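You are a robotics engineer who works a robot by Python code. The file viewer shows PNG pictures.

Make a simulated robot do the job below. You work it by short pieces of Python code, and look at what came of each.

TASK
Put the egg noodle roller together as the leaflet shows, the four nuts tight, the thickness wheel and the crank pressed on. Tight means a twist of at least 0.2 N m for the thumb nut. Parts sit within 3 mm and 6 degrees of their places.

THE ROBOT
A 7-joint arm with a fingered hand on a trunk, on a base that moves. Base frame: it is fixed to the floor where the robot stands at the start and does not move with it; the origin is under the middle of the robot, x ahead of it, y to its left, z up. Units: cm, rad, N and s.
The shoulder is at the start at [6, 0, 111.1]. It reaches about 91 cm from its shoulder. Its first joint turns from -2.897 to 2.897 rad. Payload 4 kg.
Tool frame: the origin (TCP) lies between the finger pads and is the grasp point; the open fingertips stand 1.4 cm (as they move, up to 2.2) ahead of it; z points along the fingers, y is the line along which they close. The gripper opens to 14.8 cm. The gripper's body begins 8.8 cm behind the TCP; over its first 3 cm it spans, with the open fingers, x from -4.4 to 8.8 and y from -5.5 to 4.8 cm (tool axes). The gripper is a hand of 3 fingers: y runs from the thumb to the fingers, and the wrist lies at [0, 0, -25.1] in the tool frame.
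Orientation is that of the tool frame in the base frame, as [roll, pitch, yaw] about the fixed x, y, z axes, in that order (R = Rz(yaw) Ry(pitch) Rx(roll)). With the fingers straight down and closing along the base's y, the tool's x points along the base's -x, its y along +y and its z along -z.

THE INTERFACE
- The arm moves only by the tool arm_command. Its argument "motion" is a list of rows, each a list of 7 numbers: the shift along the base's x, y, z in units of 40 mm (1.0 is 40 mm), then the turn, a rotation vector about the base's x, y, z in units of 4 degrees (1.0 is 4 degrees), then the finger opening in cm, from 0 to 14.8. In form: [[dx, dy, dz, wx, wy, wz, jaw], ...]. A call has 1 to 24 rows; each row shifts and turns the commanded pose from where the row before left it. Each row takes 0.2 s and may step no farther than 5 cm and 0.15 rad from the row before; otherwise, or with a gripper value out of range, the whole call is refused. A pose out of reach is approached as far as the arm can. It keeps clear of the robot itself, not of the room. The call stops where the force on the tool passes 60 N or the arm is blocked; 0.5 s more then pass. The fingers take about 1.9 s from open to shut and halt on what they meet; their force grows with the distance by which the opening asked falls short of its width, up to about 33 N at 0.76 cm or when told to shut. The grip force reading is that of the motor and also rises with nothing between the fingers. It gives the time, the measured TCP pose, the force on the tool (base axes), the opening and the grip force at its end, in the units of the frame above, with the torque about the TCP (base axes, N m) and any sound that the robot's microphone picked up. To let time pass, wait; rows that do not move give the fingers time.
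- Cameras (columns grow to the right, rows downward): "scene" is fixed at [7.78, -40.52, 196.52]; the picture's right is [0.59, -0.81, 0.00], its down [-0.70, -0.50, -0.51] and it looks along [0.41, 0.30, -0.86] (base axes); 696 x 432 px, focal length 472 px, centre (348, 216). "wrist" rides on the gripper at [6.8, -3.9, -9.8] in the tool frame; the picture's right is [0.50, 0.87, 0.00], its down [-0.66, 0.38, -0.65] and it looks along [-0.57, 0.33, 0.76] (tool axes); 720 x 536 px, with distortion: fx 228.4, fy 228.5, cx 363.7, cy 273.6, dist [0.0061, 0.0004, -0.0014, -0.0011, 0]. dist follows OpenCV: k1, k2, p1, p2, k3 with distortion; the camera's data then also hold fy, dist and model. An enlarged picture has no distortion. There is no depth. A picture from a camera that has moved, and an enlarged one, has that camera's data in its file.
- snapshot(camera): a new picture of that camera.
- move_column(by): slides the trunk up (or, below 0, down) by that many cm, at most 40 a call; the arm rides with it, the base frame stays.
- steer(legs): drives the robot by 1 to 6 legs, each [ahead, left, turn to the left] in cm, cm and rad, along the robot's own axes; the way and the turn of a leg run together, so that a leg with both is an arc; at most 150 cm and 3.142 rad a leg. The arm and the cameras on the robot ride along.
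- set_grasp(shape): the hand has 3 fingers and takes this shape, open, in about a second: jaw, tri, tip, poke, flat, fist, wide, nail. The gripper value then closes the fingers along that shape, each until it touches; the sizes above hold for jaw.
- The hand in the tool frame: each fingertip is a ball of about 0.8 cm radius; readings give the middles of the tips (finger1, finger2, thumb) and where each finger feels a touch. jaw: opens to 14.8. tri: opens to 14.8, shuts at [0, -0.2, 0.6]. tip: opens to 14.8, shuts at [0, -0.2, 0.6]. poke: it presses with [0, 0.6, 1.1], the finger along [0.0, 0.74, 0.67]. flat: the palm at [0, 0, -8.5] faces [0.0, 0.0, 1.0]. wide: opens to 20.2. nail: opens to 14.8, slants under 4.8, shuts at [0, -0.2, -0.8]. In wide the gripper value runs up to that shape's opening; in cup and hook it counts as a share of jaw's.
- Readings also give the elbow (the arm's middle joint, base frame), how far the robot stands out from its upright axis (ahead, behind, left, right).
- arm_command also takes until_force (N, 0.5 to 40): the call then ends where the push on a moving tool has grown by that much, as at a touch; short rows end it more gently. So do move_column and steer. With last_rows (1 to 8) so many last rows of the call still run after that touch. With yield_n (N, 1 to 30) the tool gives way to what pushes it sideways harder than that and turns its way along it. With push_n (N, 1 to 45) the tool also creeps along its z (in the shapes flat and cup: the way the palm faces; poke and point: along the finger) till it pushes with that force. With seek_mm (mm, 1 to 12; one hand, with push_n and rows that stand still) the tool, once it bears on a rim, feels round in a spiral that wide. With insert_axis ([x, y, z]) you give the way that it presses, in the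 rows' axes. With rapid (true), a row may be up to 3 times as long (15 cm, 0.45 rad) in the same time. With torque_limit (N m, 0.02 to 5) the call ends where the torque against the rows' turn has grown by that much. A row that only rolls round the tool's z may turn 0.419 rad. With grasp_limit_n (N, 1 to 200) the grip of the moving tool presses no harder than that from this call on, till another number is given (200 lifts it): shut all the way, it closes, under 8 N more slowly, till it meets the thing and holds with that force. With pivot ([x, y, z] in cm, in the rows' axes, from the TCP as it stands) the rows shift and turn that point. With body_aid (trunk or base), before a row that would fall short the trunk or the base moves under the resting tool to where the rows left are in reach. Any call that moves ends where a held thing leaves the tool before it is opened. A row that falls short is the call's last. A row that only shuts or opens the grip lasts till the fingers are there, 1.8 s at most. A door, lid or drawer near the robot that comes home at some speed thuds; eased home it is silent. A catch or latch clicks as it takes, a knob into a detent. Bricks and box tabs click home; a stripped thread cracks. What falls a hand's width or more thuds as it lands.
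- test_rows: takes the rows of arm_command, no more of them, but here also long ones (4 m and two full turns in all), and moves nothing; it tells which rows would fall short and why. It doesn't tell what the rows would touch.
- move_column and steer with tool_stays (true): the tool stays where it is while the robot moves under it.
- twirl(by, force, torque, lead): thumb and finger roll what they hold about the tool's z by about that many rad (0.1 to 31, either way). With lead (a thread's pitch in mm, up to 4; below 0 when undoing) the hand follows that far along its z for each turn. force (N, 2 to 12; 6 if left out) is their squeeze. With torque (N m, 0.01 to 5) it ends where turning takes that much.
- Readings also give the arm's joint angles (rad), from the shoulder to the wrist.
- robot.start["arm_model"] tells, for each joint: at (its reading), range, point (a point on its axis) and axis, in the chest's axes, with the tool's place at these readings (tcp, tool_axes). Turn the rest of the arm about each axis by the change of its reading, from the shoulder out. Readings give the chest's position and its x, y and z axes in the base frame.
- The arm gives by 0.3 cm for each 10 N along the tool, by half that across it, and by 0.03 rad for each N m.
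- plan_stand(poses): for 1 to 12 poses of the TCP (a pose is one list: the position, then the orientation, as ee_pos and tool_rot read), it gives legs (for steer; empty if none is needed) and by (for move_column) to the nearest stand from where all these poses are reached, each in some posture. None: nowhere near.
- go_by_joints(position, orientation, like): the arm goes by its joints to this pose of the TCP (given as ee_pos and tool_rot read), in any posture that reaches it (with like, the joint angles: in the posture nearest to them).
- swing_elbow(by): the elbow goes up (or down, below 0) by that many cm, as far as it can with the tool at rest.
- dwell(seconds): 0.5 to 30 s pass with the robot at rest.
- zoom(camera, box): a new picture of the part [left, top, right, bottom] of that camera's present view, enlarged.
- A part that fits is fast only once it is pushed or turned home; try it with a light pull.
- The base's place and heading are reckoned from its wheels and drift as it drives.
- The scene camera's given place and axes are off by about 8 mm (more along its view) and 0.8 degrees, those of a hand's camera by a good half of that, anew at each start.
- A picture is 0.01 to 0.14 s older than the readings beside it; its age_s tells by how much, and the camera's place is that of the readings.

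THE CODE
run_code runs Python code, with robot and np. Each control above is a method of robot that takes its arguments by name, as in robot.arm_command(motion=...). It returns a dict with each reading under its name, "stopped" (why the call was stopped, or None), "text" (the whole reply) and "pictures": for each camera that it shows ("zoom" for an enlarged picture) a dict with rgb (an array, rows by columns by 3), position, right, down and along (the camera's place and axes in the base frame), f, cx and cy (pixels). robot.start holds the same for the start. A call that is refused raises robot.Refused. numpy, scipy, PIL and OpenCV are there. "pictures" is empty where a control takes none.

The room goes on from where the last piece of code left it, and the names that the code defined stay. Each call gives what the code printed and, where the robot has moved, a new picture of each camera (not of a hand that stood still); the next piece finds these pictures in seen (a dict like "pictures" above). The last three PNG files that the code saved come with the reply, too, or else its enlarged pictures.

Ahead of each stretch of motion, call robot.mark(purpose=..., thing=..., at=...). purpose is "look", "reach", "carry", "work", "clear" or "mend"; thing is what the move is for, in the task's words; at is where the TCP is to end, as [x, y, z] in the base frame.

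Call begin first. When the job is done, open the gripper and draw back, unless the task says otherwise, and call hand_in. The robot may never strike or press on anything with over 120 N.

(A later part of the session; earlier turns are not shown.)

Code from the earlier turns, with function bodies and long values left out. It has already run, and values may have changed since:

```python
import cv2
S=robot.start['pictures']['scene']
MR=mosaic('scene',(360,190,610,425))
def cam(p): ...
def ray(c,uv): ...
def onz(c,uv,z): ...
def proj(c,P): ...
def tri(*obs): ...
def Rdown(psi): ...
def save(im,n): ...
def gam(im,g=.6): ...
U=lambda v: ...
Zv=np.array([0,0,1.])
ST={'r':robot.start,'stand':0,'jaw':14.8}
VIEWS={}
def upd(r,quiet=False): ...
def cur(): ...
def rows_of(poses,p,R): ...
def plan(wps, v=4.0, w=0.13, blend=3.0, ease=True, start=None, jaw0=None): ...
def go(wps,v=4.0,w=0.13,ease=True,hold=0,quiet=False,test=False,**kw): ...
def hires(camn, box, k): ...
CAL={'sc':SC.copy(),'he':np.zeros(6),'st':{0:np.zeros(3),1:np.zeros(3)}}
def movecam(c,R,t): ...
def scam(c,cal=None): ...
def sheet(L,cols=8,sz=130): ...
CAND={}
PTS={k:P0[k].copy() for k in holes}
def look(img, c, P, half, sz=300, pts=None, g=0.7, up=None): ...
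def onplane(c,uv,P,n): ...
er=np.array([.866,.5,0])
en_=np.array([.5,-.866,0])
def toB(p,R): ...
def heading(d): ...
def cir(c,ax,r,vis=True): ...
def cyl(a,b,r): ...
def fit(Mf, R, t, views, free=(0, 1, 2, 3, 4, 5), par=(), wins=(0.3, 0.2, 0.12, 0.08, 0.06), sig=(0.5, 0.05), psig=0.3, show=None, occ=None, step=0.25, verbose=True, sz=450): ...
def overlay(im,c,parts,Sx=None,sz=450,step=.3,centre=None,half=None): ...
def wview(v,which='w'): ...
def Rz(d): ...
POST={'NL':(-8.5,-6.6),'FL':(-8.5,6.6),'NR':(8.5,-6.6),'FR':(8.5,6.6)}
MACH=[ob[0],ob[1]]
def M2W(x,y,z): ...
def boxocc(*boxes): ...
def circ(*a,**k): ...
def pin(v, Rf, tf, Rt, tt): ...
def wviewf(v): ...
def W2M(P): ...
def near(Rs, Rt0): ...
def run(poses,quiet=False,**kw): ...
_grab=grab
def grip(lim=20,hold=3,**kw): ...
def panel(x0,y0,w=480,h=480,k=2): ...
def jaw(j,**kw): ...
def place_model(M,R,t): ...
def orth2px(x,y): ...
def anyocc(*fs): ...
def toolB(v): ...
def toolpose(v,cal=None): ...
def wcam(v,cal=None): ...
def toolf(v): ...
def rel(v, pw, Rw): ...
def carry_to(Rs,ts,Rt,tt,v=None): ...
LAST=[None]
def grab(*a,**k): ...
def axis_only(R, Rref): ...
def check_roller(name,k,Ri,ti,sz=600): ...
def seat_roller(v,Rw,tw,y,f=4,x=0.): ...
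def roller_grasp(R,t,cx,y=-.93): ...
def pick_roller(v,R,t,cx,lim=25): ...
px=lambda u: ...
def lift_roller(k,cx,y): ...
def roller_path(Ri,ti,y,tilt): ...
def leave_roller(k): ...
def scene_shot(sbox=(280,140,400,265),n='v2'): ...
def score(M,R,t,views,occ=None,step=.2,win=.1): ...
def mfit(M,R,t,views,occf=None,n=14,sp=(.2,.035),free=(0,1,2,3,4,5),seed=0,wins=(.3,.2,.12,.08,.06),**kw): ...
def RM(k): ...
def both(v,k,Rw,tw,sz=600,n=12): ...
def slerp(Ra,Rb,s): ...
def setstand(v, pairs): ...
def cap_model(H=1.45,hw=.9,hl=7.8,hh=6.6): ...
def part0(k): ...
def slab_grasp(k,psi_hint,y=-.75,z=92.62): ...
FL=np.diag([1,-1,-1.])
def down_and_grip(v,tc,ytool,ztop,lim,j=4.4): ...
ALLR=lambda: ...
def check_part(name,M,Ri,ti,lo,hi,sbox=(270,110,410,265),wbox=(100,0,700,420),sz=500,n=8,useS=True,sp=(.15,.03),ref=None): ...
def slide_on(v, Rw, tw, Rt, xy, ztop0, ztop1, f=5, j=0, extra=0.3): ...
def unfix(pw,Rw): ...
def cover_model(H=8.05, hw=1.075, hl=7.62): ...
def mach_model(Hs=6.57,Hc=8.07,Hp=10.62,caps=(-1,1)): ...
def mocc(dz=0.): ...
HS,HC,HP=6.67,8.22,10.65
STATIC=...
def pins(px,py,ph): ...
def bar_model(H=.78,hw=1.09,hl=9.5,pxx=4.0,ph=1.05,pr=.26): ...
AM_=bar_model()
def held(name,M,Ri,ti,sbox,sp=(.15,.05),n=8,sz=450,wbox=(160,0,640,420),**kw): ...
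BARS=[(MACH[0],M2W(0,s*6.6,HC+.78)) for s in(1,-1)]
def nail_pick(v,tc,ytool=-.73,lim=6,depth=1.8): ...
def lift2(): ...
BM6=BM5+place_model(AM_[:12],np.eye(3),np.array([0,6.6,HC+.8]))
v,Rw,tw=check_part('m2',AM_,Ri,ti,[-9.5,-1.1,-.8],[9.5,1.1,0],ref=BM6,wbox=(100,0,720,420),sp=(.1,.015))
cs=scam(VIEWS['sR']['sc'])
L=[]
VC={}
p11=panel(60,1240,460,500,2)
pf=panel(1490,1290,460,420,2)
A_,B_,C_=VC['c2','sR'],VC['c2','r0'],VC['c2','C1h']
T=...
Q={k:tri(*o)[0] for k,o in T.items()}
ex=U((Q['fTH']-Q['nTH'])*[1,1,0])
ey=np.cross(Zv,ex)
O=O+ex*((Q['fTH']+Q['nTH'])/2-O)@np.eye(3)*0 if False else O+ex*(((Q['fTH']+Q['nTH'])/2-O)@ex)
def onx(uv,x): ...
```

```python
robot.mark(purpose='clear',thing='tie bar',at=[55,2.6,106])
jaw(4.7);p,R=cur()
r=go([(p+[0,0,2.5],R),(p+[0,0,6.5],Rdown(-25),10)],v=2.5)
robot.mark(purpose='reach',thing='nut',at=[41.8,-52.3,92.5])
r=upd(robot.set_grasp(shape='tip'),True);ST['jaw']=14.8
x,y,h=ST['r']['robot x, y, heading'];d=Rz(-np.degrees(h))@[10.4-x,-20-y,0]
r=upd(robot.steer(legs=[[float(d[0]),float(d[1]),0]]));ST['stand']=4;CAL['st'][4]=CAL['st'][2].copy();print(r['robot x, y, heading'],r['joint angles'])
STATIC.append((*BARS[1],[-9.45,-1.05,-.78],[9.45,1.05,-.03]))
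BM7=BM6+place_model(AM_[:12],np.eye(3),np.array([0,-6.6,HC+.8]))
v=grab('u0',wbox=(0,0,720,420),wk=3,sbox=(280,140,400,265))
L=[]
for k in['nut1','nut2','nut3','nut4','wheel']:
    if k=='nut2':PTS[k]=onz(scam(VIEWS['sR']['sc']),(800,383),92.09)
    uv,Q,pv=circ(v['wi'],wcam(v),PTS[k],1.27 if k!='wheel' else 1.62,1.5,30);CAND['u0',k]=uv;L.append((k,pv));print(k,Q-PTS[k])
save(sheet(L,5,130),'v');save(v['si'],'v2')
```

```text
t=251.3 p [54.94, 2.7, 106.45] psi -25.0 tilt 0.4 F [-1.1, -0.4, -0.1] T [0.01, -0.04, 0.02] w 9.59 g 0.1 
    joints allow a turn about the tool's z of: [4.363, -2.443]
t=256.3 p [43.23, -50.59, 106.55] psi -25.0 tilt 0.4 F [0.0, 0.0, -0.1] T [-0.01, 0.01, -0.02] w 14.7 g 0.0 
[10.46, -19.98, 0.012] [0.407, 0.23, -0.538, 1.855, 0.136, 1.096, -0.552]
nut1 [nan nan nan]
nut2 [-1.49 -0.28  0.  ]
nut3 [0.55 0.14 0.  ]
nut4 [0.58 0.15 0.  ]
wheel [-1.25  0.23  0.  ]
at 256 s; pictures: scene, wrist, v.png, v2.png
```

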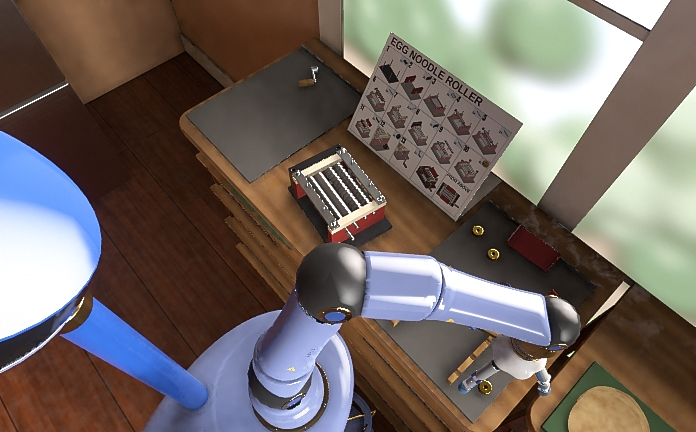

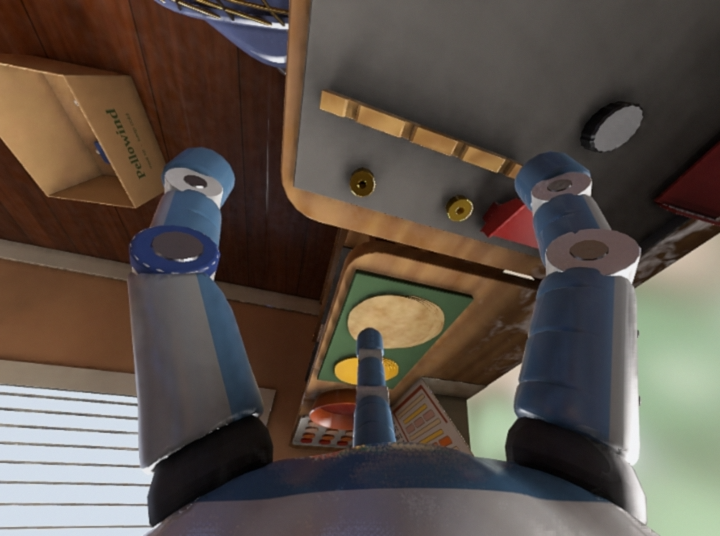

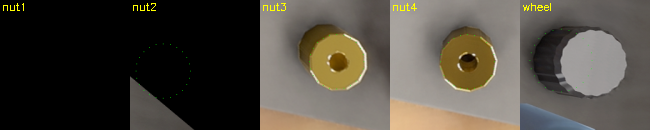

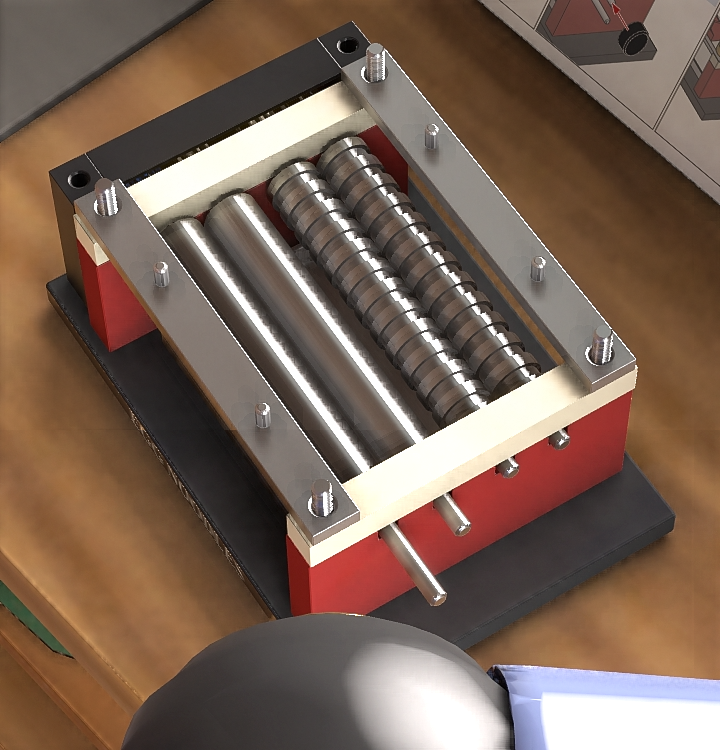

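```python
uv,Q,pv=circ(v['wi'],wcam(v),PTS['wheel']+[.55,.15,0],1.62,.4);CAND['u0','wheel']=uv;print(Q-PTS['wheel'])
setstand(v,[(onz(wcam(v),CAND['u0',k],PTS[k][2]),PTS[k]) for k in['nut3','nut4','wheel']])
def toolcam(v):
    p,R=toolpose(v);return movecam(wcam(v),R.T,-R.T@p)
ct0=dict(toolcam(v),f=228.4,cx=363.2,cy=273.1)
for w,a,b in((9.26,(516,201),(585,250)),(6.38,(484,210),(555,251)),(5.38,(475,215),(543,252)),(4.66,(455,223),(530,254)),(2.0,(426,233),(486,263))):
    P=[onplane(ct0,u,en_*.95,en_) for u in(a,b)];print(w,'tip r %.1f'%(.57+.512*w),[(round(q@er,1),round(q[2],1)) for q in P])
def nut_model(H=1.3,R_=1.28,rh=.45): return [cir([0,0,0],Zv,R_),cir([0,0,0],Zv,rh),cir([0,0,-H],Zv,R_,'near'),cyl([0,0,-H+.1],[0,0,-.1],R_)]
cs=scam(VIEWS['sR']['sc'])
for k,vn in(('nut4','R2h'),('nut3','C2h'),('nut4','u0')):
    o=fit(nut_model,np.eye(3),PTS[k],[wview(VIEWS[vn])],free=(0,1,2),par=(1.3,1.28,.45),step=.12,sig=(.15,.05),wins=(.3,.2,.1,.06))
o=fit(nut_model,np.eye(3),PTS['nut1'],[(MR,cs,None)],free=(0,1),par=(1.3,1.28,.45),step=.12,wins=(.2,.1,.06))
rk=[onz(cs,orth2px(*u),93.55) for u in((897,110),(943,110),(902,912),(948,912))];print(rk)
for k in('nut3','nut4'):
    n=np.cross(U(rk[1]-rk[3]),Zv);print(k,'rack face at',(PTS[k]-rk[1])@n)
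```

```text
[0.47 0.22 0.  ]
stand 4 [-0.4  -0.61] -0.4997213894519733 res 0.044620379841468605
9.26 tip r 5.3 [(np.float64(6.4), np.float64(-1.8)), (np.float64(6.5), np.float64(-5.0))]
6.38 tip r 3.8 [(np.float64(5.4), np.float64(-1.5)), (np.float64(6.0), np.float64(-4.7))]
5.38 tip r 3.3 [(np.float64(5.0), np.float64(-1.6)), (np.float64(5.8), np.float64(-4.6))]
4.66 tip r 3.0 [(np.float64(4.2), np.float64(-1.5)), (np.float64(5.5), np.float64(-4.5))]
2.0 tip r 1.6 [(np.float64(3.1), np.float64(-1.3)), (np.float64(4.4), np.float64(-4.2))]
fit: n 185 inl 0.97 t [ 41.96 -52.36  92.23] dt [ 0.2  -0.05  0.14] drot [0. 0. 0.] par [1.33 1.25 0.39] sd [0.04, 0.52, 0.34, 0.05, 0.03, 0.03]
fit: n 169 inl 0.99 t [ 53.27 -54.32  92.12] dt [ 0.2  -0.03  0.03] drot [0. 0. 0.] par [1.33 1.27 0.4 ] sd [0.05, 0.4, 0.27, 0.06, 0.03, 0.03]
fit: n 183 inl 0.98 t [ 41.81 -52.3   92.09] dt [ 0.05  0.01 -0.  ] drot [0. 0. 0.] par [1.36 1.27 0.39] sd [0.02, 0.15, 0.42, 0.14, 0.03, 0.03]
fit: n 192 inl 0.99 t [ 74.81 -32.93  92.09] dt [ 0.03 -0.03  0.  ] drot [0. 0. 0.] par [1.22 1.33 0.41] sd [0.02, 0.02, 0.07, 0.01, 0.02]
[array([ 57.65, -49.16,  93.55]), array([ 57.4 , -50.28,  93.55]), array([ 38.08, -44.95,  93.55]), array([ 37.83, -46.07,  93.55])]
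nut3 rack face at 4.835584701229733
nut4 rack face at 5.273285091121785
at 256 s; pictures: none, as the robot has not moved
```

```python
NM=nut_model(1.3,1.28,.41)
def reach_nut(k,psi,via=(),w=4.2):
    pb,Rb=toB(PTS[k]+[0,0,1.5],Rdown(psi))
    robot.mark(purpose='reach',thing='nut',at=(pb-[0,0,1.25]).tolist())
    r=go(list(via)+[(pb+[0,0,3.5],Rb,w+.3),(pb,Rb,w)],v=3.8)
    v=grab(k+'h',wbox=(260,140,480,340),wk=4)
    _,t=fit(NM,np.eye(3),PTS[k],[wview(v)],free=(0,1,2),step=.1,sig=(.12,.05),wins=(.5,.3,.2,.1,.06),show='v',sz=300)
    p,R=toolpose(v);print('in tool',R.T@(t-p),r['fingertips']);return v,t
v,t=reach_nut('nut4',-42)
```

```text
t=258.7 p [42.59, -51.84, 93.37] psi -41.5 tilt 0.2 F [-0.1, 0.4, 0.0] T [-0.05, 0.0, -0.01] w 4.59 g 2.7 
    joints allow a turn about the tool's z of: [4.014, -3.665]
fit: n 217 inl 0.71 t [ 41.83 -52.28  92.14] dt [0.07 0.03 0.05] drot [0. 0. 0.] par [] sd [0.01, 0.04, 0.06]
in tool [0.07 0.05 1.29] [[2.41, 1.34, 0.45], [-2.34, 1.37, 0.44], [-0.01, -3.37, 0.48]]
at 259 s; pictures: scene, wrist, v.png
```

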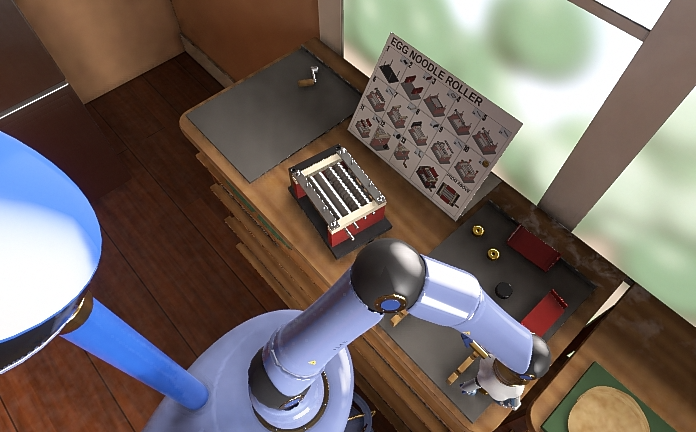

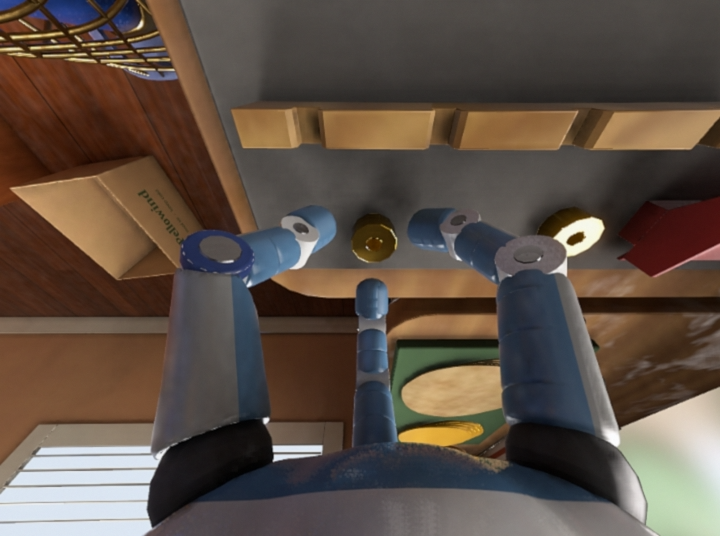

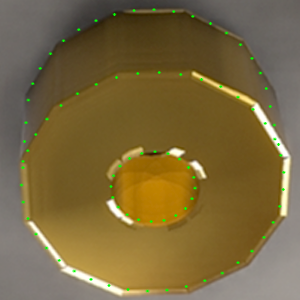

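```python
def pick_nut(v,t,lim=10,ztop=.22):
    p,R=toolpose(v);d=R.T@(t-p)-[0,0,ztop];pc,Rc=cur();pn=pc+Rc@d;dz=pc[2]-pn[2]
    r=run([(pn+[0,0,dz*s],Rc,ST['jaw']) for s in(.65,.3,.1,0)],until_force=2.5,grasp_limit_n=lim)
    return grip(lim,3)
r=pick_nut(v,t)
robot.mark(purpose='carry',thing='nut',at=toB(M2W(8.5,-6.6,12.1),np.eye(3))[0].tolist())
p,Rc=cur();r=run([(p+[0,0,d],Rc,0) for d in(.4,1.3,2.5,3.5)]);print(r['fingertips'])
v,Ri,ti=held('nut4i',NM,FL,np.array([0,0,.15]),None,sp=(.08,.04),sz=350,wbox=(280,160,460,320),step=.1)
```

```text
t=259.7 p [42.58, -51.85, 92.55] psi -41.5 tilt 0.1 F [-0.3, 0.4, 0.6] T [0.03, -0.01, 0.01] w 4.22 g 0.1 
    joints allow a turn about the tool's z of: [4.189, -3.84]
t=262.0 p [42.59, -51.85, 92.51] psi -41.4 tilt 0.1 F [0.7, -0.3, 0.6] T [-0.04, -0.02, -0.01] w 2.14 g 8.8 
    mean force: [0.0, -0.01, 0.16]
    touch: [[1.17, 0.84, 0.6], [-1.12, 0.7, 0.55], [0.05, -1.17, 0.55]]
    joints allow a turn about the tool's z of: [4.189, -3.84]
tips [[1.75, 0.94, 0.63], [-1.57, 0.99, 0.55], [0.03, -1.76, 0.61]]
t=263.2 p [42.71, -51.83, 95.86] psi -41.4 tilt 0.2 F [0.0, -0.5, -1.0] T [-0.01, 0.01, -0.04] w 2.17 g 10.6 
    touch: [[1.22, 0.84, 0.43], [-1.07, 0.75, 0.53], [0.02, -1.22, 0.63]]
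    joints allow a turn about the tool's z of: [4.014, -3.84]
[[1.71, 1.05, 0.52], [-1.57, 0.99, 0.55], [0.03, -1.76, 0.61]]
scores [53, 48, 47, 47, 47, 47, 46, 45] spread of best 3 [0.02 0.08 0.13]
in tool [0.09 0.18 0.13] [-1.17 -2.   -0.84]
tips in part frame [array([ 1.62, -0.89, -0.35]), array([-1.66, -0.78, -0.5 ]), array([-0.02,  1.95, -0.45])]
at 263 s; pictures: scene, wrist, v.png
```

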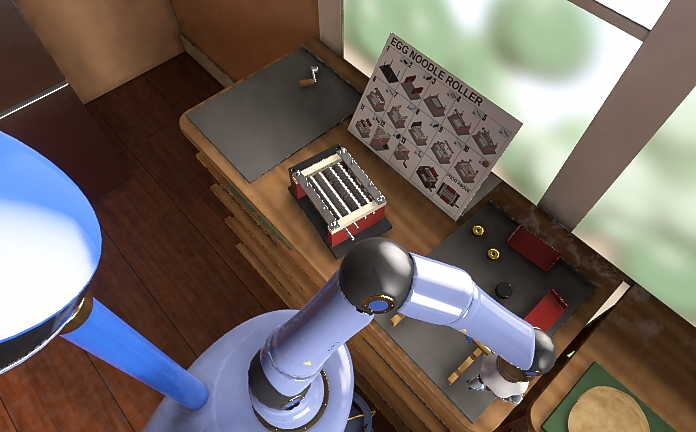

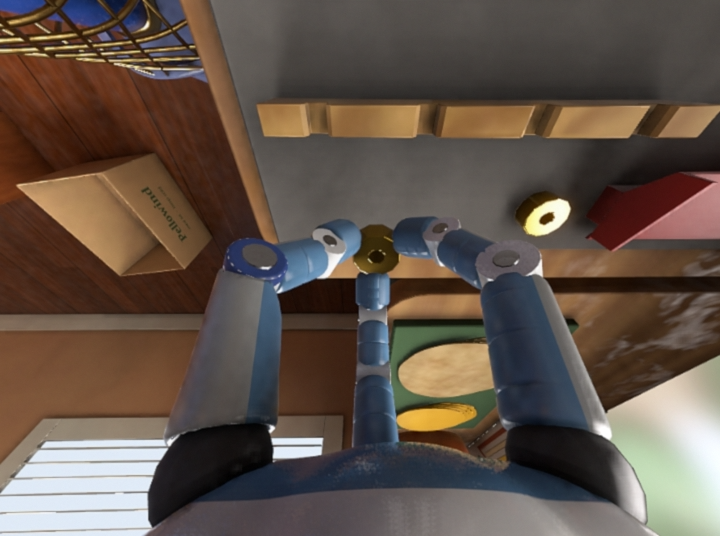

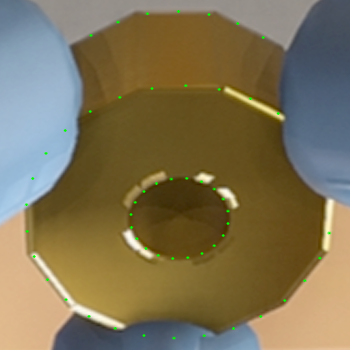

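```python
_grab('ch2a',wbox=(560,130,720,290),wk=5)
NUTS=[]
def nut_hover(post,psi,via=(),ti=np.array([.06,.15,.13]),fix=None):
    Rw_=Rdown(psi);pw=M2W(*POST[post],HP+.9+1.3)-Rw_@ti
    pb,Rb=unfix(pw,Rw_) if fix else toB(pw,Rw_);p,R=cur()
    wps=list(via)+[(pb+U((p-pb)*[1,1,0])*6+[0,0,2],slerp(R,Rb,.9)),(pb,Rb)]
    r=go(wps,v=4,w=.13)
    v=grab(post+'h',wbox=(60,0,660,420),wk=3,sbox=(270,120,410,265))
    p,R=toolpose(v);oc=anyocc(mocc(),boxocc((np.eye(3),p+R@ti,[-1.4,-1.4,-1.4],[1.4,1.4,.1]),*[(np.eye(3),t_,[-1.3,-1.3,-1.3],[1.3,1.3,.4]) for t_ in NUTS]))
    Rf,tf=fit(BM8,*MACH,[wview(v)],step=.15,occ=oc,free=(0,1,2,5),wins=(.6,.4,.3,.2,.12,.08,.06));pin(v,Rf,tf,*MACH)
    im,c=hires('wrist',(310,190,440,310),6);v2=dict(v,wi=im,wc=c);p,R=toolf(v)
    Rw,tw=mfit(NM,np.eye(3),p+R@ti,[wviewf(v2)],n=6,sp=(.06,.02),step=.08,sig=(.06,.02),wins=(.15,.1,.06,.04))
    print('nut',W2M(tw)-[*POST[post],0],'in tool',R.T@(tw-p))
    parts=[(NM,Rw,tw),(POSTM(post),*MACH)];c0=M2W(*POST[post],HP)
    a,b=wviewf(v),wview(v,'s')
    save(np.hstack([overlay(a[0],a[1],parts,a[2],400,.15,c0,3),overlay(b[0],b[1],parts,None,400,.15,c0,3),overlay(a[0],a[1],[(BM8,*MACH)],a[2],400,.5)]),'v')
    return v,Rw,tw
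def POSTM(k):
    x,y=POST[k];return [cyl([x,y,9.2],[x,y,HP-.2],.4),cir([x,y,HP],Zv,.27),cir([x,y,9.03],Zv,.58)]
BM8=BM7+[m for k in POST for m in POSTM(k)[2:]]+[m for s in(-1,1) for m in place_model(AM_[14:],np.eye(3),np.array([0,s*6.6,HC+.8]))]
p,R=cur()
v,Rw,tw=nut_hover('NR',40,via=[(p+[1,5,7],Rdown(-28))])
```

```text
t=267.0 p [51.05, -5.05, 104.8] psi 40.4 tilt 0.1 F [0.0, 0.1, -0.4] T [-0.01, 0.01, 0.0] w 2.17 g 10.5 
    touch: [[1.21, 0.76, 0.5], [-1.24, 0.7, 0.48], [0.03, -1.13, 0.58]]
    joints allow a turn about the tool's z of: [3.316, -2.793]
fit: n 1047 inl 0.86 t [59.89  0.14 91.89] dt [-0.1   0.03  0.28] drot [0.   0.   0.02] par [] sd [0.01, 0.01, 0.01, 0.04]
scores [45, 44, 44, 44, 43, 43] spread of best 3 [0.   0.   0.01]
nut [ 0.    0.07 12.83] in tool [0.03 0.2  0.13]
at 267 s; pictures: scene, wrist, v.png
```

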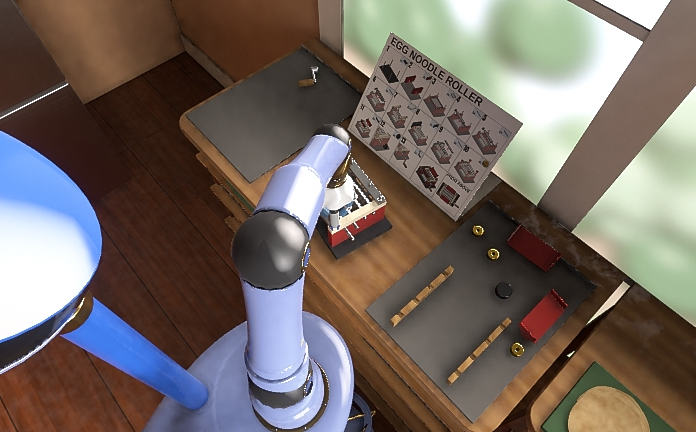

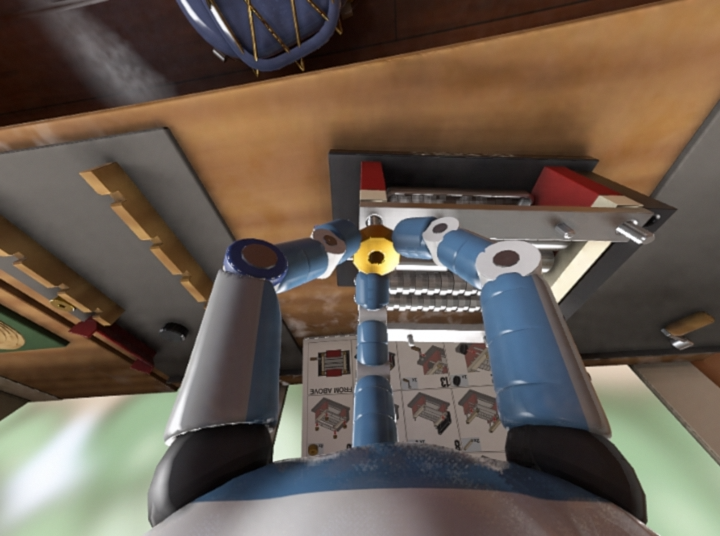

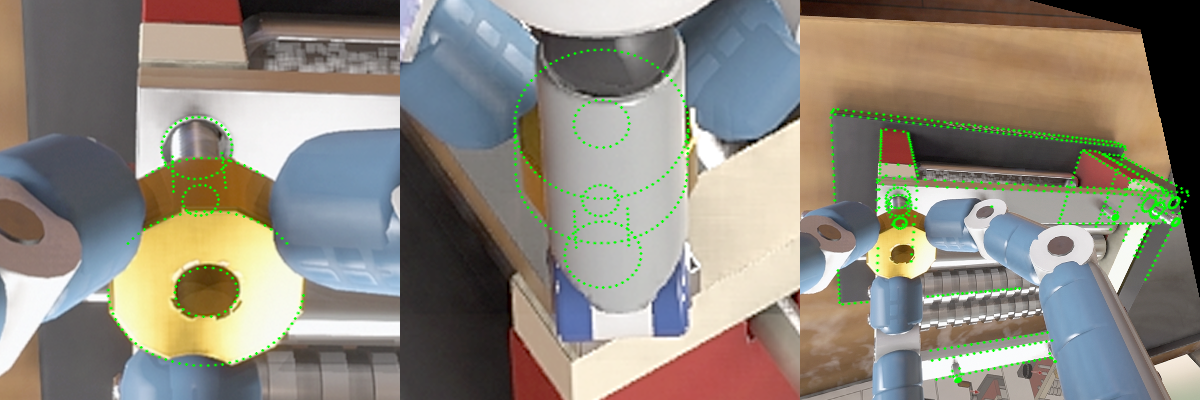

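```python
FIX=v['fix']
def nut_down(v,tw,post):
    pn,Rn=carry_to(np.eye(3),tw,np.eye(3),M2W(*POST[post],HP+.4+1.3),v)
    r=run([(pn+[0,0,.2],Rn,0)]+[(pn-[0,0,z],Rn,0) for z in np.arange(0,1.15,.12)],until_force=2.5)
    print('nut bottom at about %.2f'%(HP+.4-(pn[2]-r['ee_pos'][2])),r['fingertips']);return r
r=nut_down(v,tw,'NR')
```

```text
t=268.9 p [50.97, -5.05, 103.87] psi 40.4 tilt 0.1 F [0.0, -0.6, 1.3] T [0.0, 0.0, 0.01] w 2.24 g 10.2 STOP: stopped in row 7: the force on the tool changed by as much as was asked; the commanded pose now lies on the row's line, as far along as the tool got
    touch: [[1.21, 0.79, 0.5], [-1.04, 0.7, 0.46], [0.02, -1.01, 0.56]]
    joints allow a turn about the tool's z of: [3.316, -2.793]
nut bottom at about 10.60 [[1.71, 1.05, 0.52], [-1.57, 0.99, 0.55], [0.03, -1.76, 0.61]]
at 269 s; pictures: scene, wrist
```

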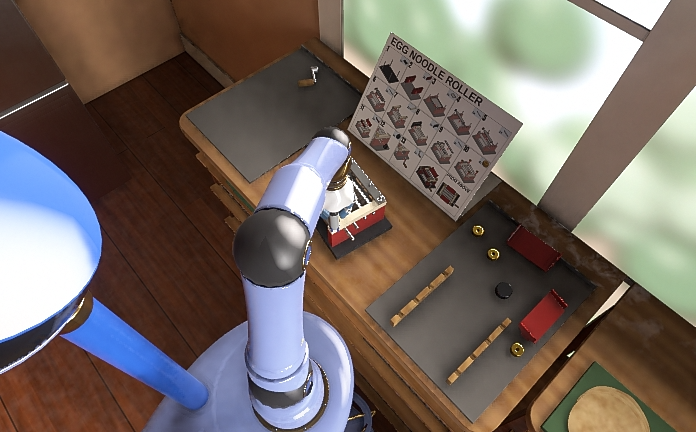

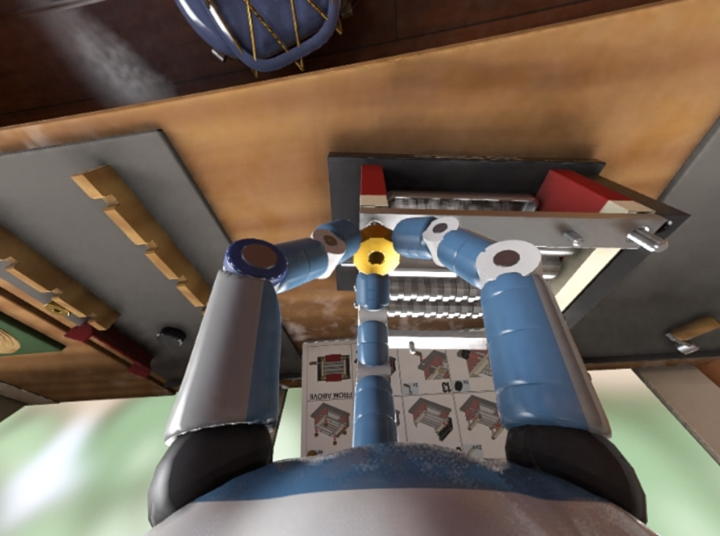

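```python
robot.mark(purpose='work',thing='nut',at=(cur()[0]-[0,0,1.5]).tolist())
def wrist_turn(ang,step=.3,ti=(.04,.16,0),**kw):
    p,R=cur();n=int(np.ceil(abs(ang)/step));w=R[:,2]*np.degrees(ang/n)/4
    return upd(robot.arm_command(motion=[[0,0,0,*map(float,w),ST['jaw']]]*n,pivot=[float(x) for x in R@np.array(ti)],**kw))
z0=cur()[0][2]
r=wrist_turn(3.0,.25,push_n=4,torque_limit=.15);print(r['fingertips'],z0-r['ee_pos'][2])
v=grab('NR1',wbox=(280,160,460,320),wk=5,sbox=(310,200,370,250));save(np.hstack([cv2.resize(v['wi'],(450,400)),cv2.resize(v['si'],(480,400))]),'v')
```

```text
t=271.8 p [51.15, -4.84, 103.78] psi -131.5 tilt 0.4 F [-1.2, 1.4, 0.0] T [0.04, 0.02, -0.01] w 2.26 g 10.1 
    touch: [[1.16, 0.87, 0.51], [-1.23, 0.72, 0.56], [0.03, -1.06, 0.51]]
    joints allow a turn about the tool's z of: [0.349, -5.76]
[[1.55, 1.13, 0.47], [-1.72, 0.88, 0.49], [0.03, -1.73, 0.48]] 0.09000000000000341
at 272 s; pictures: scene, wrist, v.png
```

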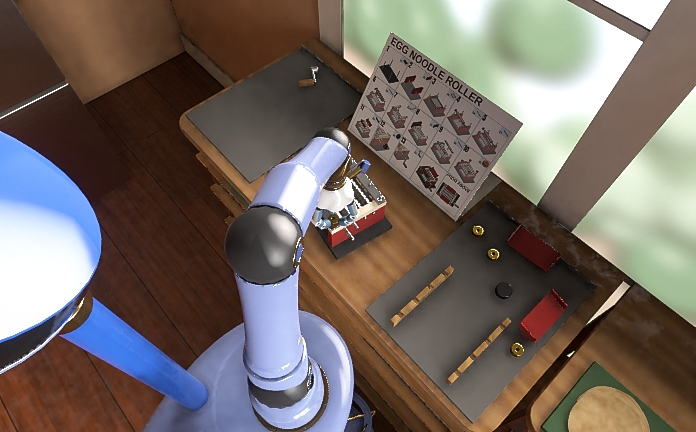

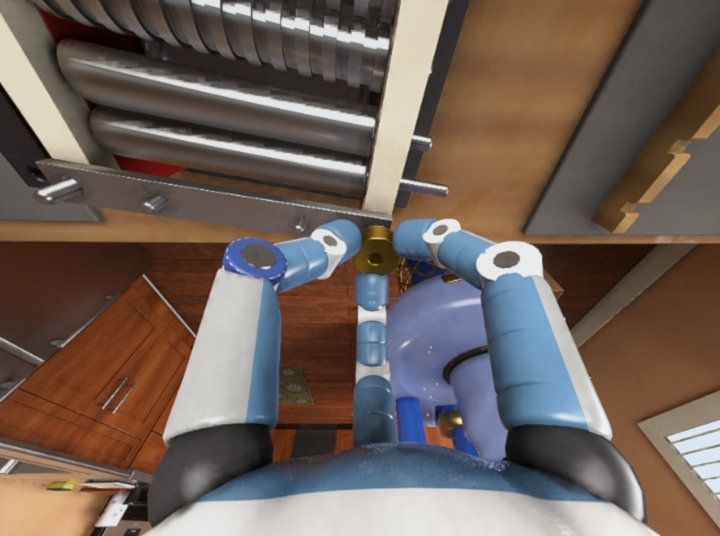

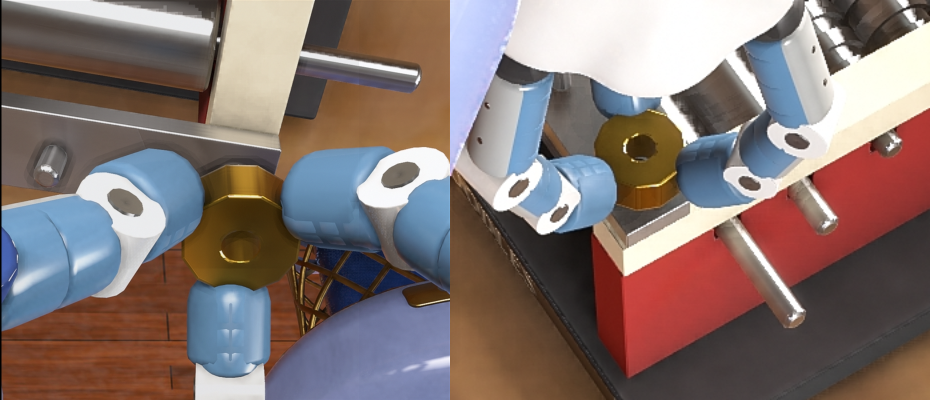

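```python
vs=[wview(v),wview(v,'s')]
Rw,tw=mfit(NM,np.eye(3),M2W(8.5,-6.6,11.8),vs[1:],n=4,sp=(.06,.02),free=(2,),step=.08,wins=(.3,.15,.1,.06,.04));print(W2M(tw))
r=upd(robot.arm_command(motion=[[0,0,.03,0,0,0,0]]*2+[[0,0,0,0,0,0,0]]*3));print(r['fingertips'])
```

```text
scores [40, 40, 40, 39] spread of best 3 [0.   0.   0.01]
[ 8.5  -6.6  11.71]
t=272.9 p [51.14, -5.0, 103.97] psi -131.7 tilt 0.4 F [-0.5, -0.4, -1.1] T [0.01, 0.0, -0.01] w 2.25 g 9.9 
    mean force: [-0.22, -0.12, -0.52]
    touch: [[1.26, 0.77, 0.5], [-1.11, 0.74, 0.5], [-0.01, -1.04, 0.49]]
    joints allow a turn about the tool's z of: [0.349, -5.76]
[[1.7, 1.03, 0.53], [-1.55, 0.97, 0.46], [0.03, -1.73, 0.48]]
at 273 s; pictures: scene, wrist
```

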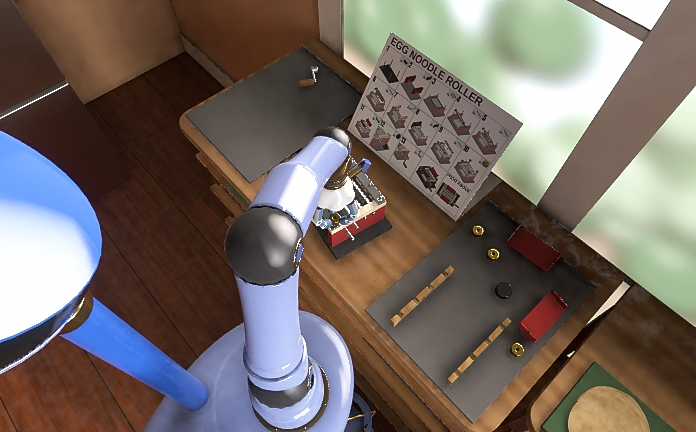

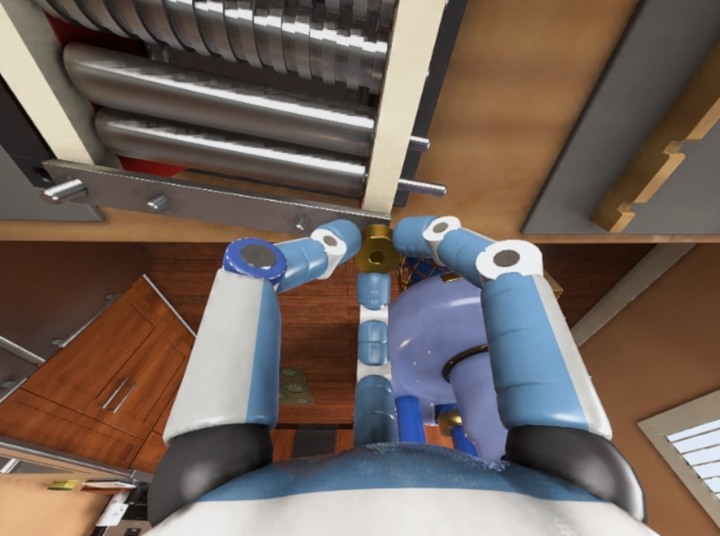

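```python
r=upd(robot.arm_command(motion=[[0,0,-.04,0,0,0,0]]*2+[[0,0,0,0,0,0,0]]*4,push_n=3));z0=r['ee_pos'][2]
r=robot.twirl(by=9.0,force=6,lead=1.25,torque=.12);upd(r);print(r['fingertips'],z0-r['ee_pos'][2]);print(r['text'][-300:] if 0 else '')
def nut_z(name,post,z,sbox=None,show='v'):
    if sbox is None:
        u=proj(scam(dict(cam(S),cx=347.5,cy=215.5)),M2W(*POST[post],z));sbox=(int(u[0]-25),int(u[1]-20),int(u[0]+25),int(u[1]+20))
    v=grab(name,wbox=(280,160,460,320),wk=5,sbox=sbox);vs=[wview(v),wview(v,'s')]
    Rw,tw=mfit(NM,np.eye(3),M2W(*POST[post],z),vs[1:],n=8,sp=(.3,.02),free=(2,),step=.08,wins=(.3,.15,.1,.06,.04));print('nut top (scene)',W2M(tw)[2].round(2))
    parts=[(NM,Rw,tw)]
    save(np.hstack([overlay(a,b,parts,None,400,.3,M2W(*POST[post],z-.5),3) for a,b,c in vs]),show);return v
v=nut_z('NR2','NR',11.6)
```

```text
t=274.4 p [51.25, -4.92, 103.79] psi -131.5 tilt 0.4 F [-0.9, -0.8, 3.7] T [-0.02, 0.03, -0.03] w 2.26 g 10.4 
    mean force: [-0.45, -0.37, 4.13]
    touch: [[1.26, 0.77, 0.56], [-1.07, 0.69, 0.47], [0.03, -1.13, 0.46]]
    joints allow a turn about the tool's z of: [0.349, -5.76]
t=303.6 p [51.18, -4.45, 103.81] psi 48.1 tilt 0.6 F [0.9, 1.3, 0.5] T [0.02, -0.04, 0.01] w 1.63 g 5.7 STOP: the grip shut on nothing
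    mean force: [1.1, 0.61, 0.15]
    touch: [[0.95, 0.38, 1.31], [-1.3, 0.04, 1.39], -]
    fingers rolled: 3.142
    strokes: 2
[[1.21, 0.38, 0.62], [-1.22, 0.39, 0.57], [-0.01, -1.41, 0.24]] -0.01999999999999602

scores [11, 10, 10, 5, 5, 5, 5, 5] spread of best 3 [0.   0.   0.01]
nut top (scene) 10.74
at 304 s; pictures: scene, wrist, v.png
```

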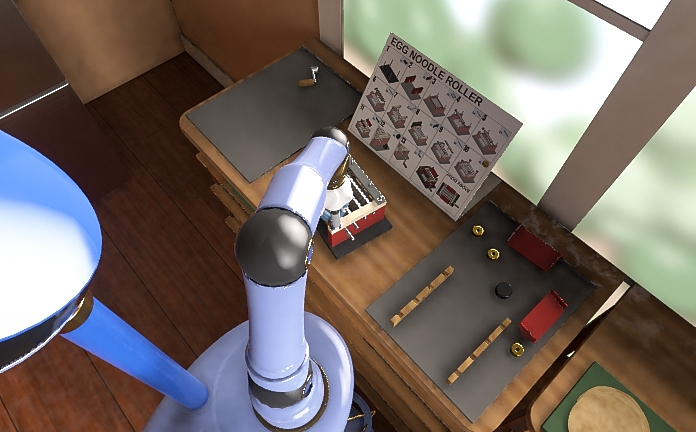

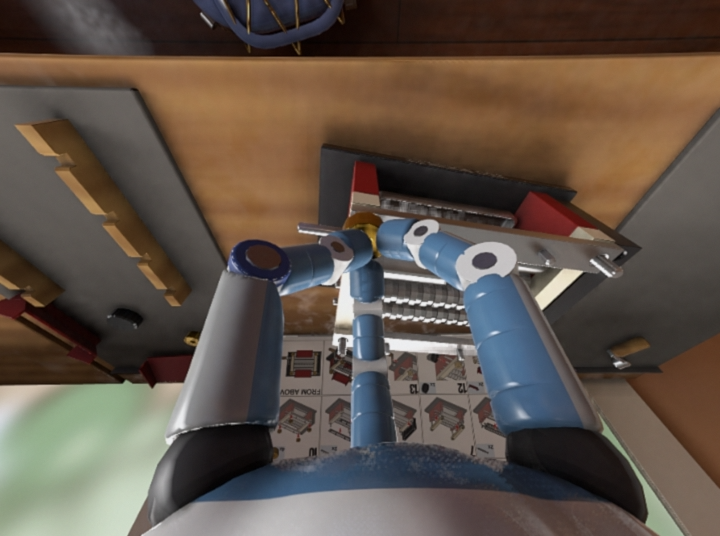

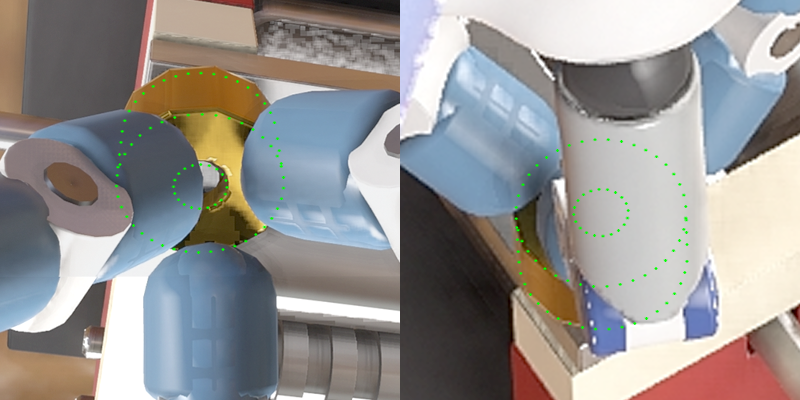

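```python
ST['jaw']=4.2;r=upd(robot.arm_command(motion=[[0,0,0,0,0,0,4.2]],grasp_limit_n=12));print(r['fingertips'])
def nut_meas(name,post,z,show='v',ti=None):
    v=grab(name,wbox=(60,0,660,420),wk=3)
    oc=anyocc(mocc(),boxocc((np.eye(3),M2W(*POST[post],z),[-1.4,-1.4,-1.8],[1.4,1.4,.5]),*[(np.eye(3),t_,[-1.3,-1.3,-1.3],[1.3,1.3,.4]) for t_ in NUTS]))
    Rf,tf=fit(BM8,*MACH,[wview(v)],step=.15,occ=oc,free=(0,1,2,5),wins=(.4,.3,.2,.12,.08,.06),verbose=False);pin(v,Rf,tf,*MACH)
    im,c=hires('wrist',(300,170,440,310),6);v2=dict(v,wi=im,wc=c)
    Rw,tw=mfit(NM,np.eye(3),M2W(*POST[post],z),[wviewf(v2)],n=10,sp=(.3,.02),free=(2,),step=.08,wins=(.3,.15,.1,.06,.04))
    p,R=toolf(v);print('nut top %.2f'%W2M(tw)[2],'in tool',R.T@(tw-p))
    a=wviewf(v2);save(overlay(a[0],a[1],[(NM,Rw,tw)],None,450,.3,tw-[0,0,.5],2.5),show);return v,tw
v,tw=nut_meas('NR3','NR',10.8)
```

```text
t=307.3 p [51.25, -4.6, 103.89] psi 48.1 tilt 0.6 F [-0.1, 0.1, 0.3] T [0.0, 0.03, 0.01] w 4.17 g 0.0 
    mean force: [0.7, 0.89, -0.23]
    joints allow a turn about the tool's z of: [3.491, -2.618]
[[2.47, 1.42, 0.55], [-2.51, 1.39, 0.63], [0.0, -2.92, 0.55]]
scores [47, 47, 47, 47, 47, 47, 47, 47] spread of best 3 [0. 0. 0.]
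nut top 10.86 in tool [-0.06 -0.3   1.32]
at 307 s; pictures: scene, wrist, v.png
```

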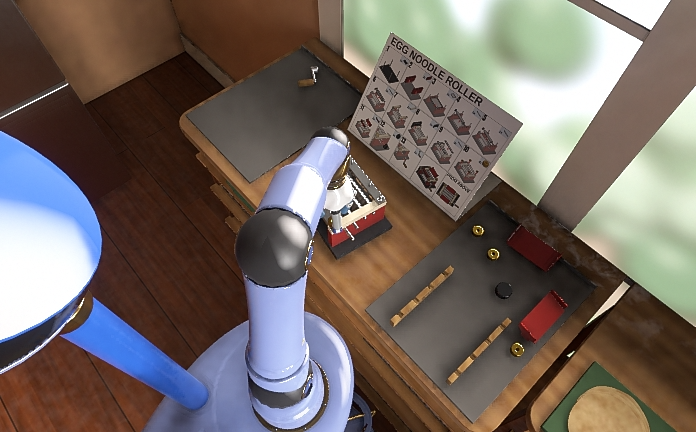

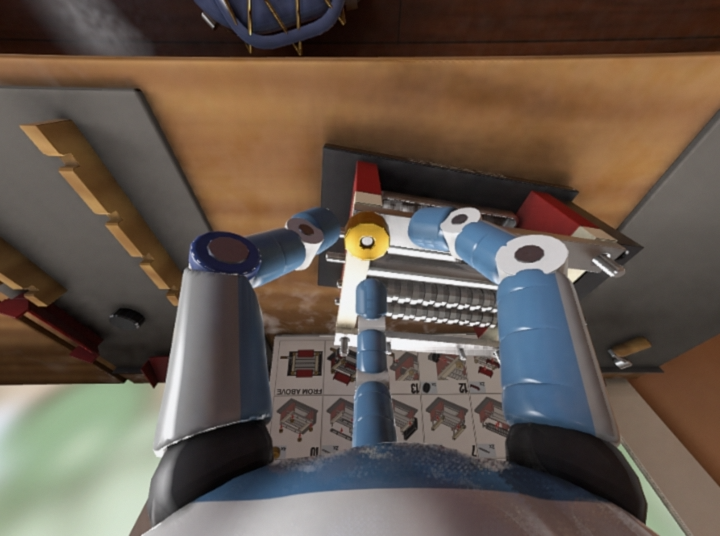

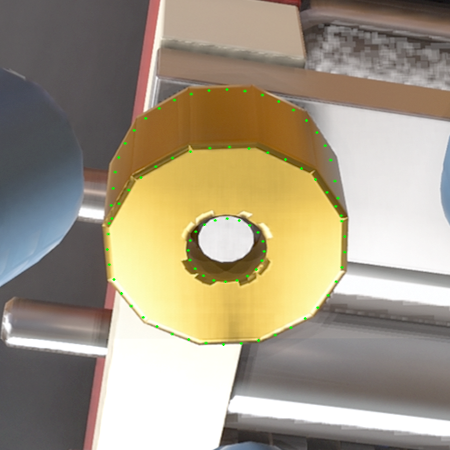

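```python
def q7(): return ST['r']['joint angles'][6]
def roll_rows(ang,j,dz=0,step=.40):
    n=max(1,int(np.ceil(abs(ang)/step)));return [[0,0,dz/n/4,0,0,-float(np.degrees(ang/n)/4),j]]*n
def centre_on(v,post,z,back=True,j=3.7):
    p,R=toolf(v);pn,Rn=rel(v,M2W(*POST[post],z)-R@[0,.05,0],Rdown(heading(R[:,1])))
    rows=rows_of(plan([(pn,Rn,j)],v=.6,w=.05,ease=False)[0],*cur())
    if back: rows+=roll_rows(-2.85-q7(),j)
    ST['jaw']=j;return upd(robot.arm_command(motion=rows))
def stroke(lim=8,tl=.12,dz=-.11,step=.40,ang=None):
    ang=ang or 2.85-q7();q0=q7();ST['jaw']=0
    r=upd(robot.arm_command(motion=[[0,0,0,0,0,0,0]]*2+roll_rows(ang,0,dz*ang/5.7,step),grasp_limit_n=lim,torque_limit=tl))
    print('turned %.2f'%(q7()-q0),r['fingertips']);return r
def rewind(dz=.11,to=-2.85,j=3.7):
    ST['jaw']=j;return upd(robot.arm_command(motion=[[0,0,0,0,0,0,j]]+roll_rows(to-q7(),j,dz)),True)
r=centre_on(v,'NR',10.8);print(q7())
r=stroke()
```

```text
t=309.8 p [50.95, -4.81, 102.5] psi -171.2 tilt 0.2 F [-0.1, 0.5, 0.1] T [0.03, -0.02, -0.03] w 3.73 g 0.1 
    joints allow a turn about the tool's z of: [5.934, -0.175]
-2.787
t=314.5 p [51.1, -4.84, 102.36] psi -134.8 tilt 0.3 F [-1.4, 2.4, 0.3] T [-0.01, 0.02, -0.01] w 2.44 g 7.8 
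    touch: [[1.08, 0.69, 0.58], [-1.13, 0.7, 0.57], [0.04, -1.32, 0.48]]
    joints allow a turn about the tool's z of: [0.349, -5.934]
turned 5.51 [[1.73, 0.91, 0.54], [-1.72, 0.95, 0.61], [0.01, -1.81, 0.44]]
at 314 s; pictures: scene, wrist
```

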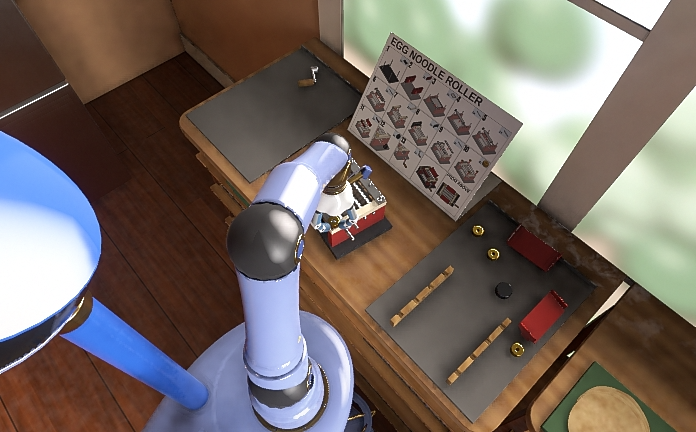

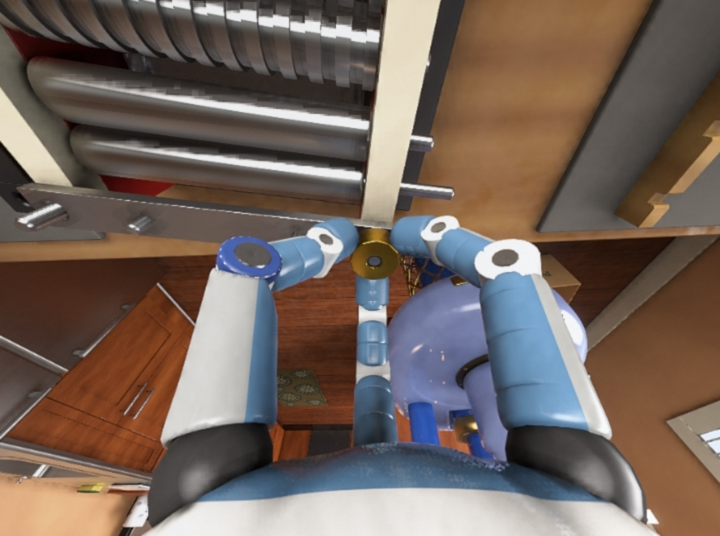

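```python
def nut_depth(post,z,show='v'):
    v=dict(LAST[0]);v=grab('tmp',wbox=(330,215,420,300),wk=6);p,R=toolpose(v);c=wcam(v)
    # the nut is on the tool's axis: its outline gives the height in the hand, the post's tip gives the post's
    Rw,tw=mfit(NM,np.eye(3),p+R@[0,.08,0],[wview(v)],n=8,sp=(.12,.02),free=(0,1,2),step=.08,sig=(.1,.02),wins=(.3,.15,.1,.06,.04))
    uv,Q,pv=circ(v['wi'],c,tw+[0,0,HP-z],.26,.25,120)
    o,d=ray(c,uv);s=((tw-o)[:2]@d[:2])/(d[:2]@d[:2]);zt=(o+s*d)[2]
    print('nut top %.2f'%(HP+tw[2]-zt),'in tool',R.T@(tw-p))
    save(np.hstack([overlay(v['wi'],c,[(NM,Rw,tw)],None,300,.3,tw,1.7),cv2.resize(pv,(300,300))]),show);return HP+tw[2]-zt
z=nut_depth('NR',10.75)
```

```text
scores [54, 54, 54, 54, 54, 54, 53, 53] spread of best 3 [0.   0.   0.01]
nut top 10.63 in tool [ 0.08  0.05 -0.36]
at 314 s; pictures: v.png
```

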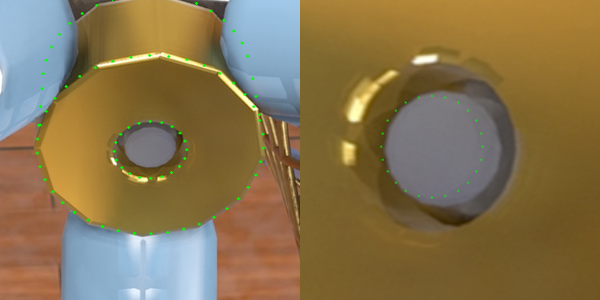

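```python
for i in range(4):
    rewind(.10);r=stroke()
    if r['stopped']: break
z=nut_depth('NR',10.4)
```

```text
t=323.4 p [50.91, -4.84, 102.31] psi -133.9 tilt 0.4 F [-2.5, -0.6, 0.1] T [0.04, 0.04, 0.02] w 2.3 g 7.4 
    touch: [[1.18, 0.69, 0.56], [-1.11, 0.71, 0.6], [0.08, -1.26, 0.51]]
    joints allow a turn about the tool's z of: [0.349, -5.934]
turned 5.44 [[1.61, 0.94, 0.46], [-1.66, 0.91, 0.54], [0.03, -1.85, 0.5]]
t=332.2 p [50.96, -4.97, 102.32] psi -133.9 tilt 0.3 F [-0.3, 1.0, 1.0] T [0.02, 0.03, 0.02] w 2.24 g 8.0 
    touch: [[1.08, 0.75, 0.49], [-1.3, 0.56, 0.62], [-0.05, -1.21, 0.66]]
    joints allow a turn about the tool's z of: [0.349, -5.934]
turned 5.45 [[1.59, 1.05, 0.48], [-1.78, 0.9, 0.56], [-0.03, -1.87, 0.62]]
t=341.2 p [50.92, -4.94, 102.29] psi -134.2 tilt 0.2 F [-2.0, 1.9, 0.1] T [0.02, -0.02, 0.01] w 2.37 g 8.3 
    touch: [[1.17, 0.63, 0.55], [-1.24, 0.7, 0.62], [-0.17, -1.27, 0.49]]
    joints allow a turn about the tool's z of: [0.349, -5.934]
turned 5.46 [[1.67, 0.96, 0.47], [-1.66, 0.9, 0.57], [-0.02, -1.9, 0.48]]
t=351.6 p [51.01, -4.77, 102.29] psi -134.5 tilt 0.3 F [2.0, 0.9, 0.8] T [-0.04, 0.01, 0.09] w 2.32 g 8.1 STOP: stopped in row 17: the torque grew by the amount asked; the commanded pose is now the measured one
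    touch: [[1.26, 0.71, 0.56], [-1.24, 0.59, 0.5], [0.04, -1.07, 0.58]]
    joints allow a turn about the tool's z of: [0.349, -5.934]
turned 5.47 [[1.76, 0.76, 0.55], [-1.78, 0.74, 0.46], [-0.04, -1.71, 0.5]]
scores [34, 34, 34, 34, 34, 34, 34, 34] spread of best 3 [0. 0. 0.]
nut top 10.58 in tool [-0.01  0.32  0.25]
at 352 s; pictures: scene, wrist, v.png
```

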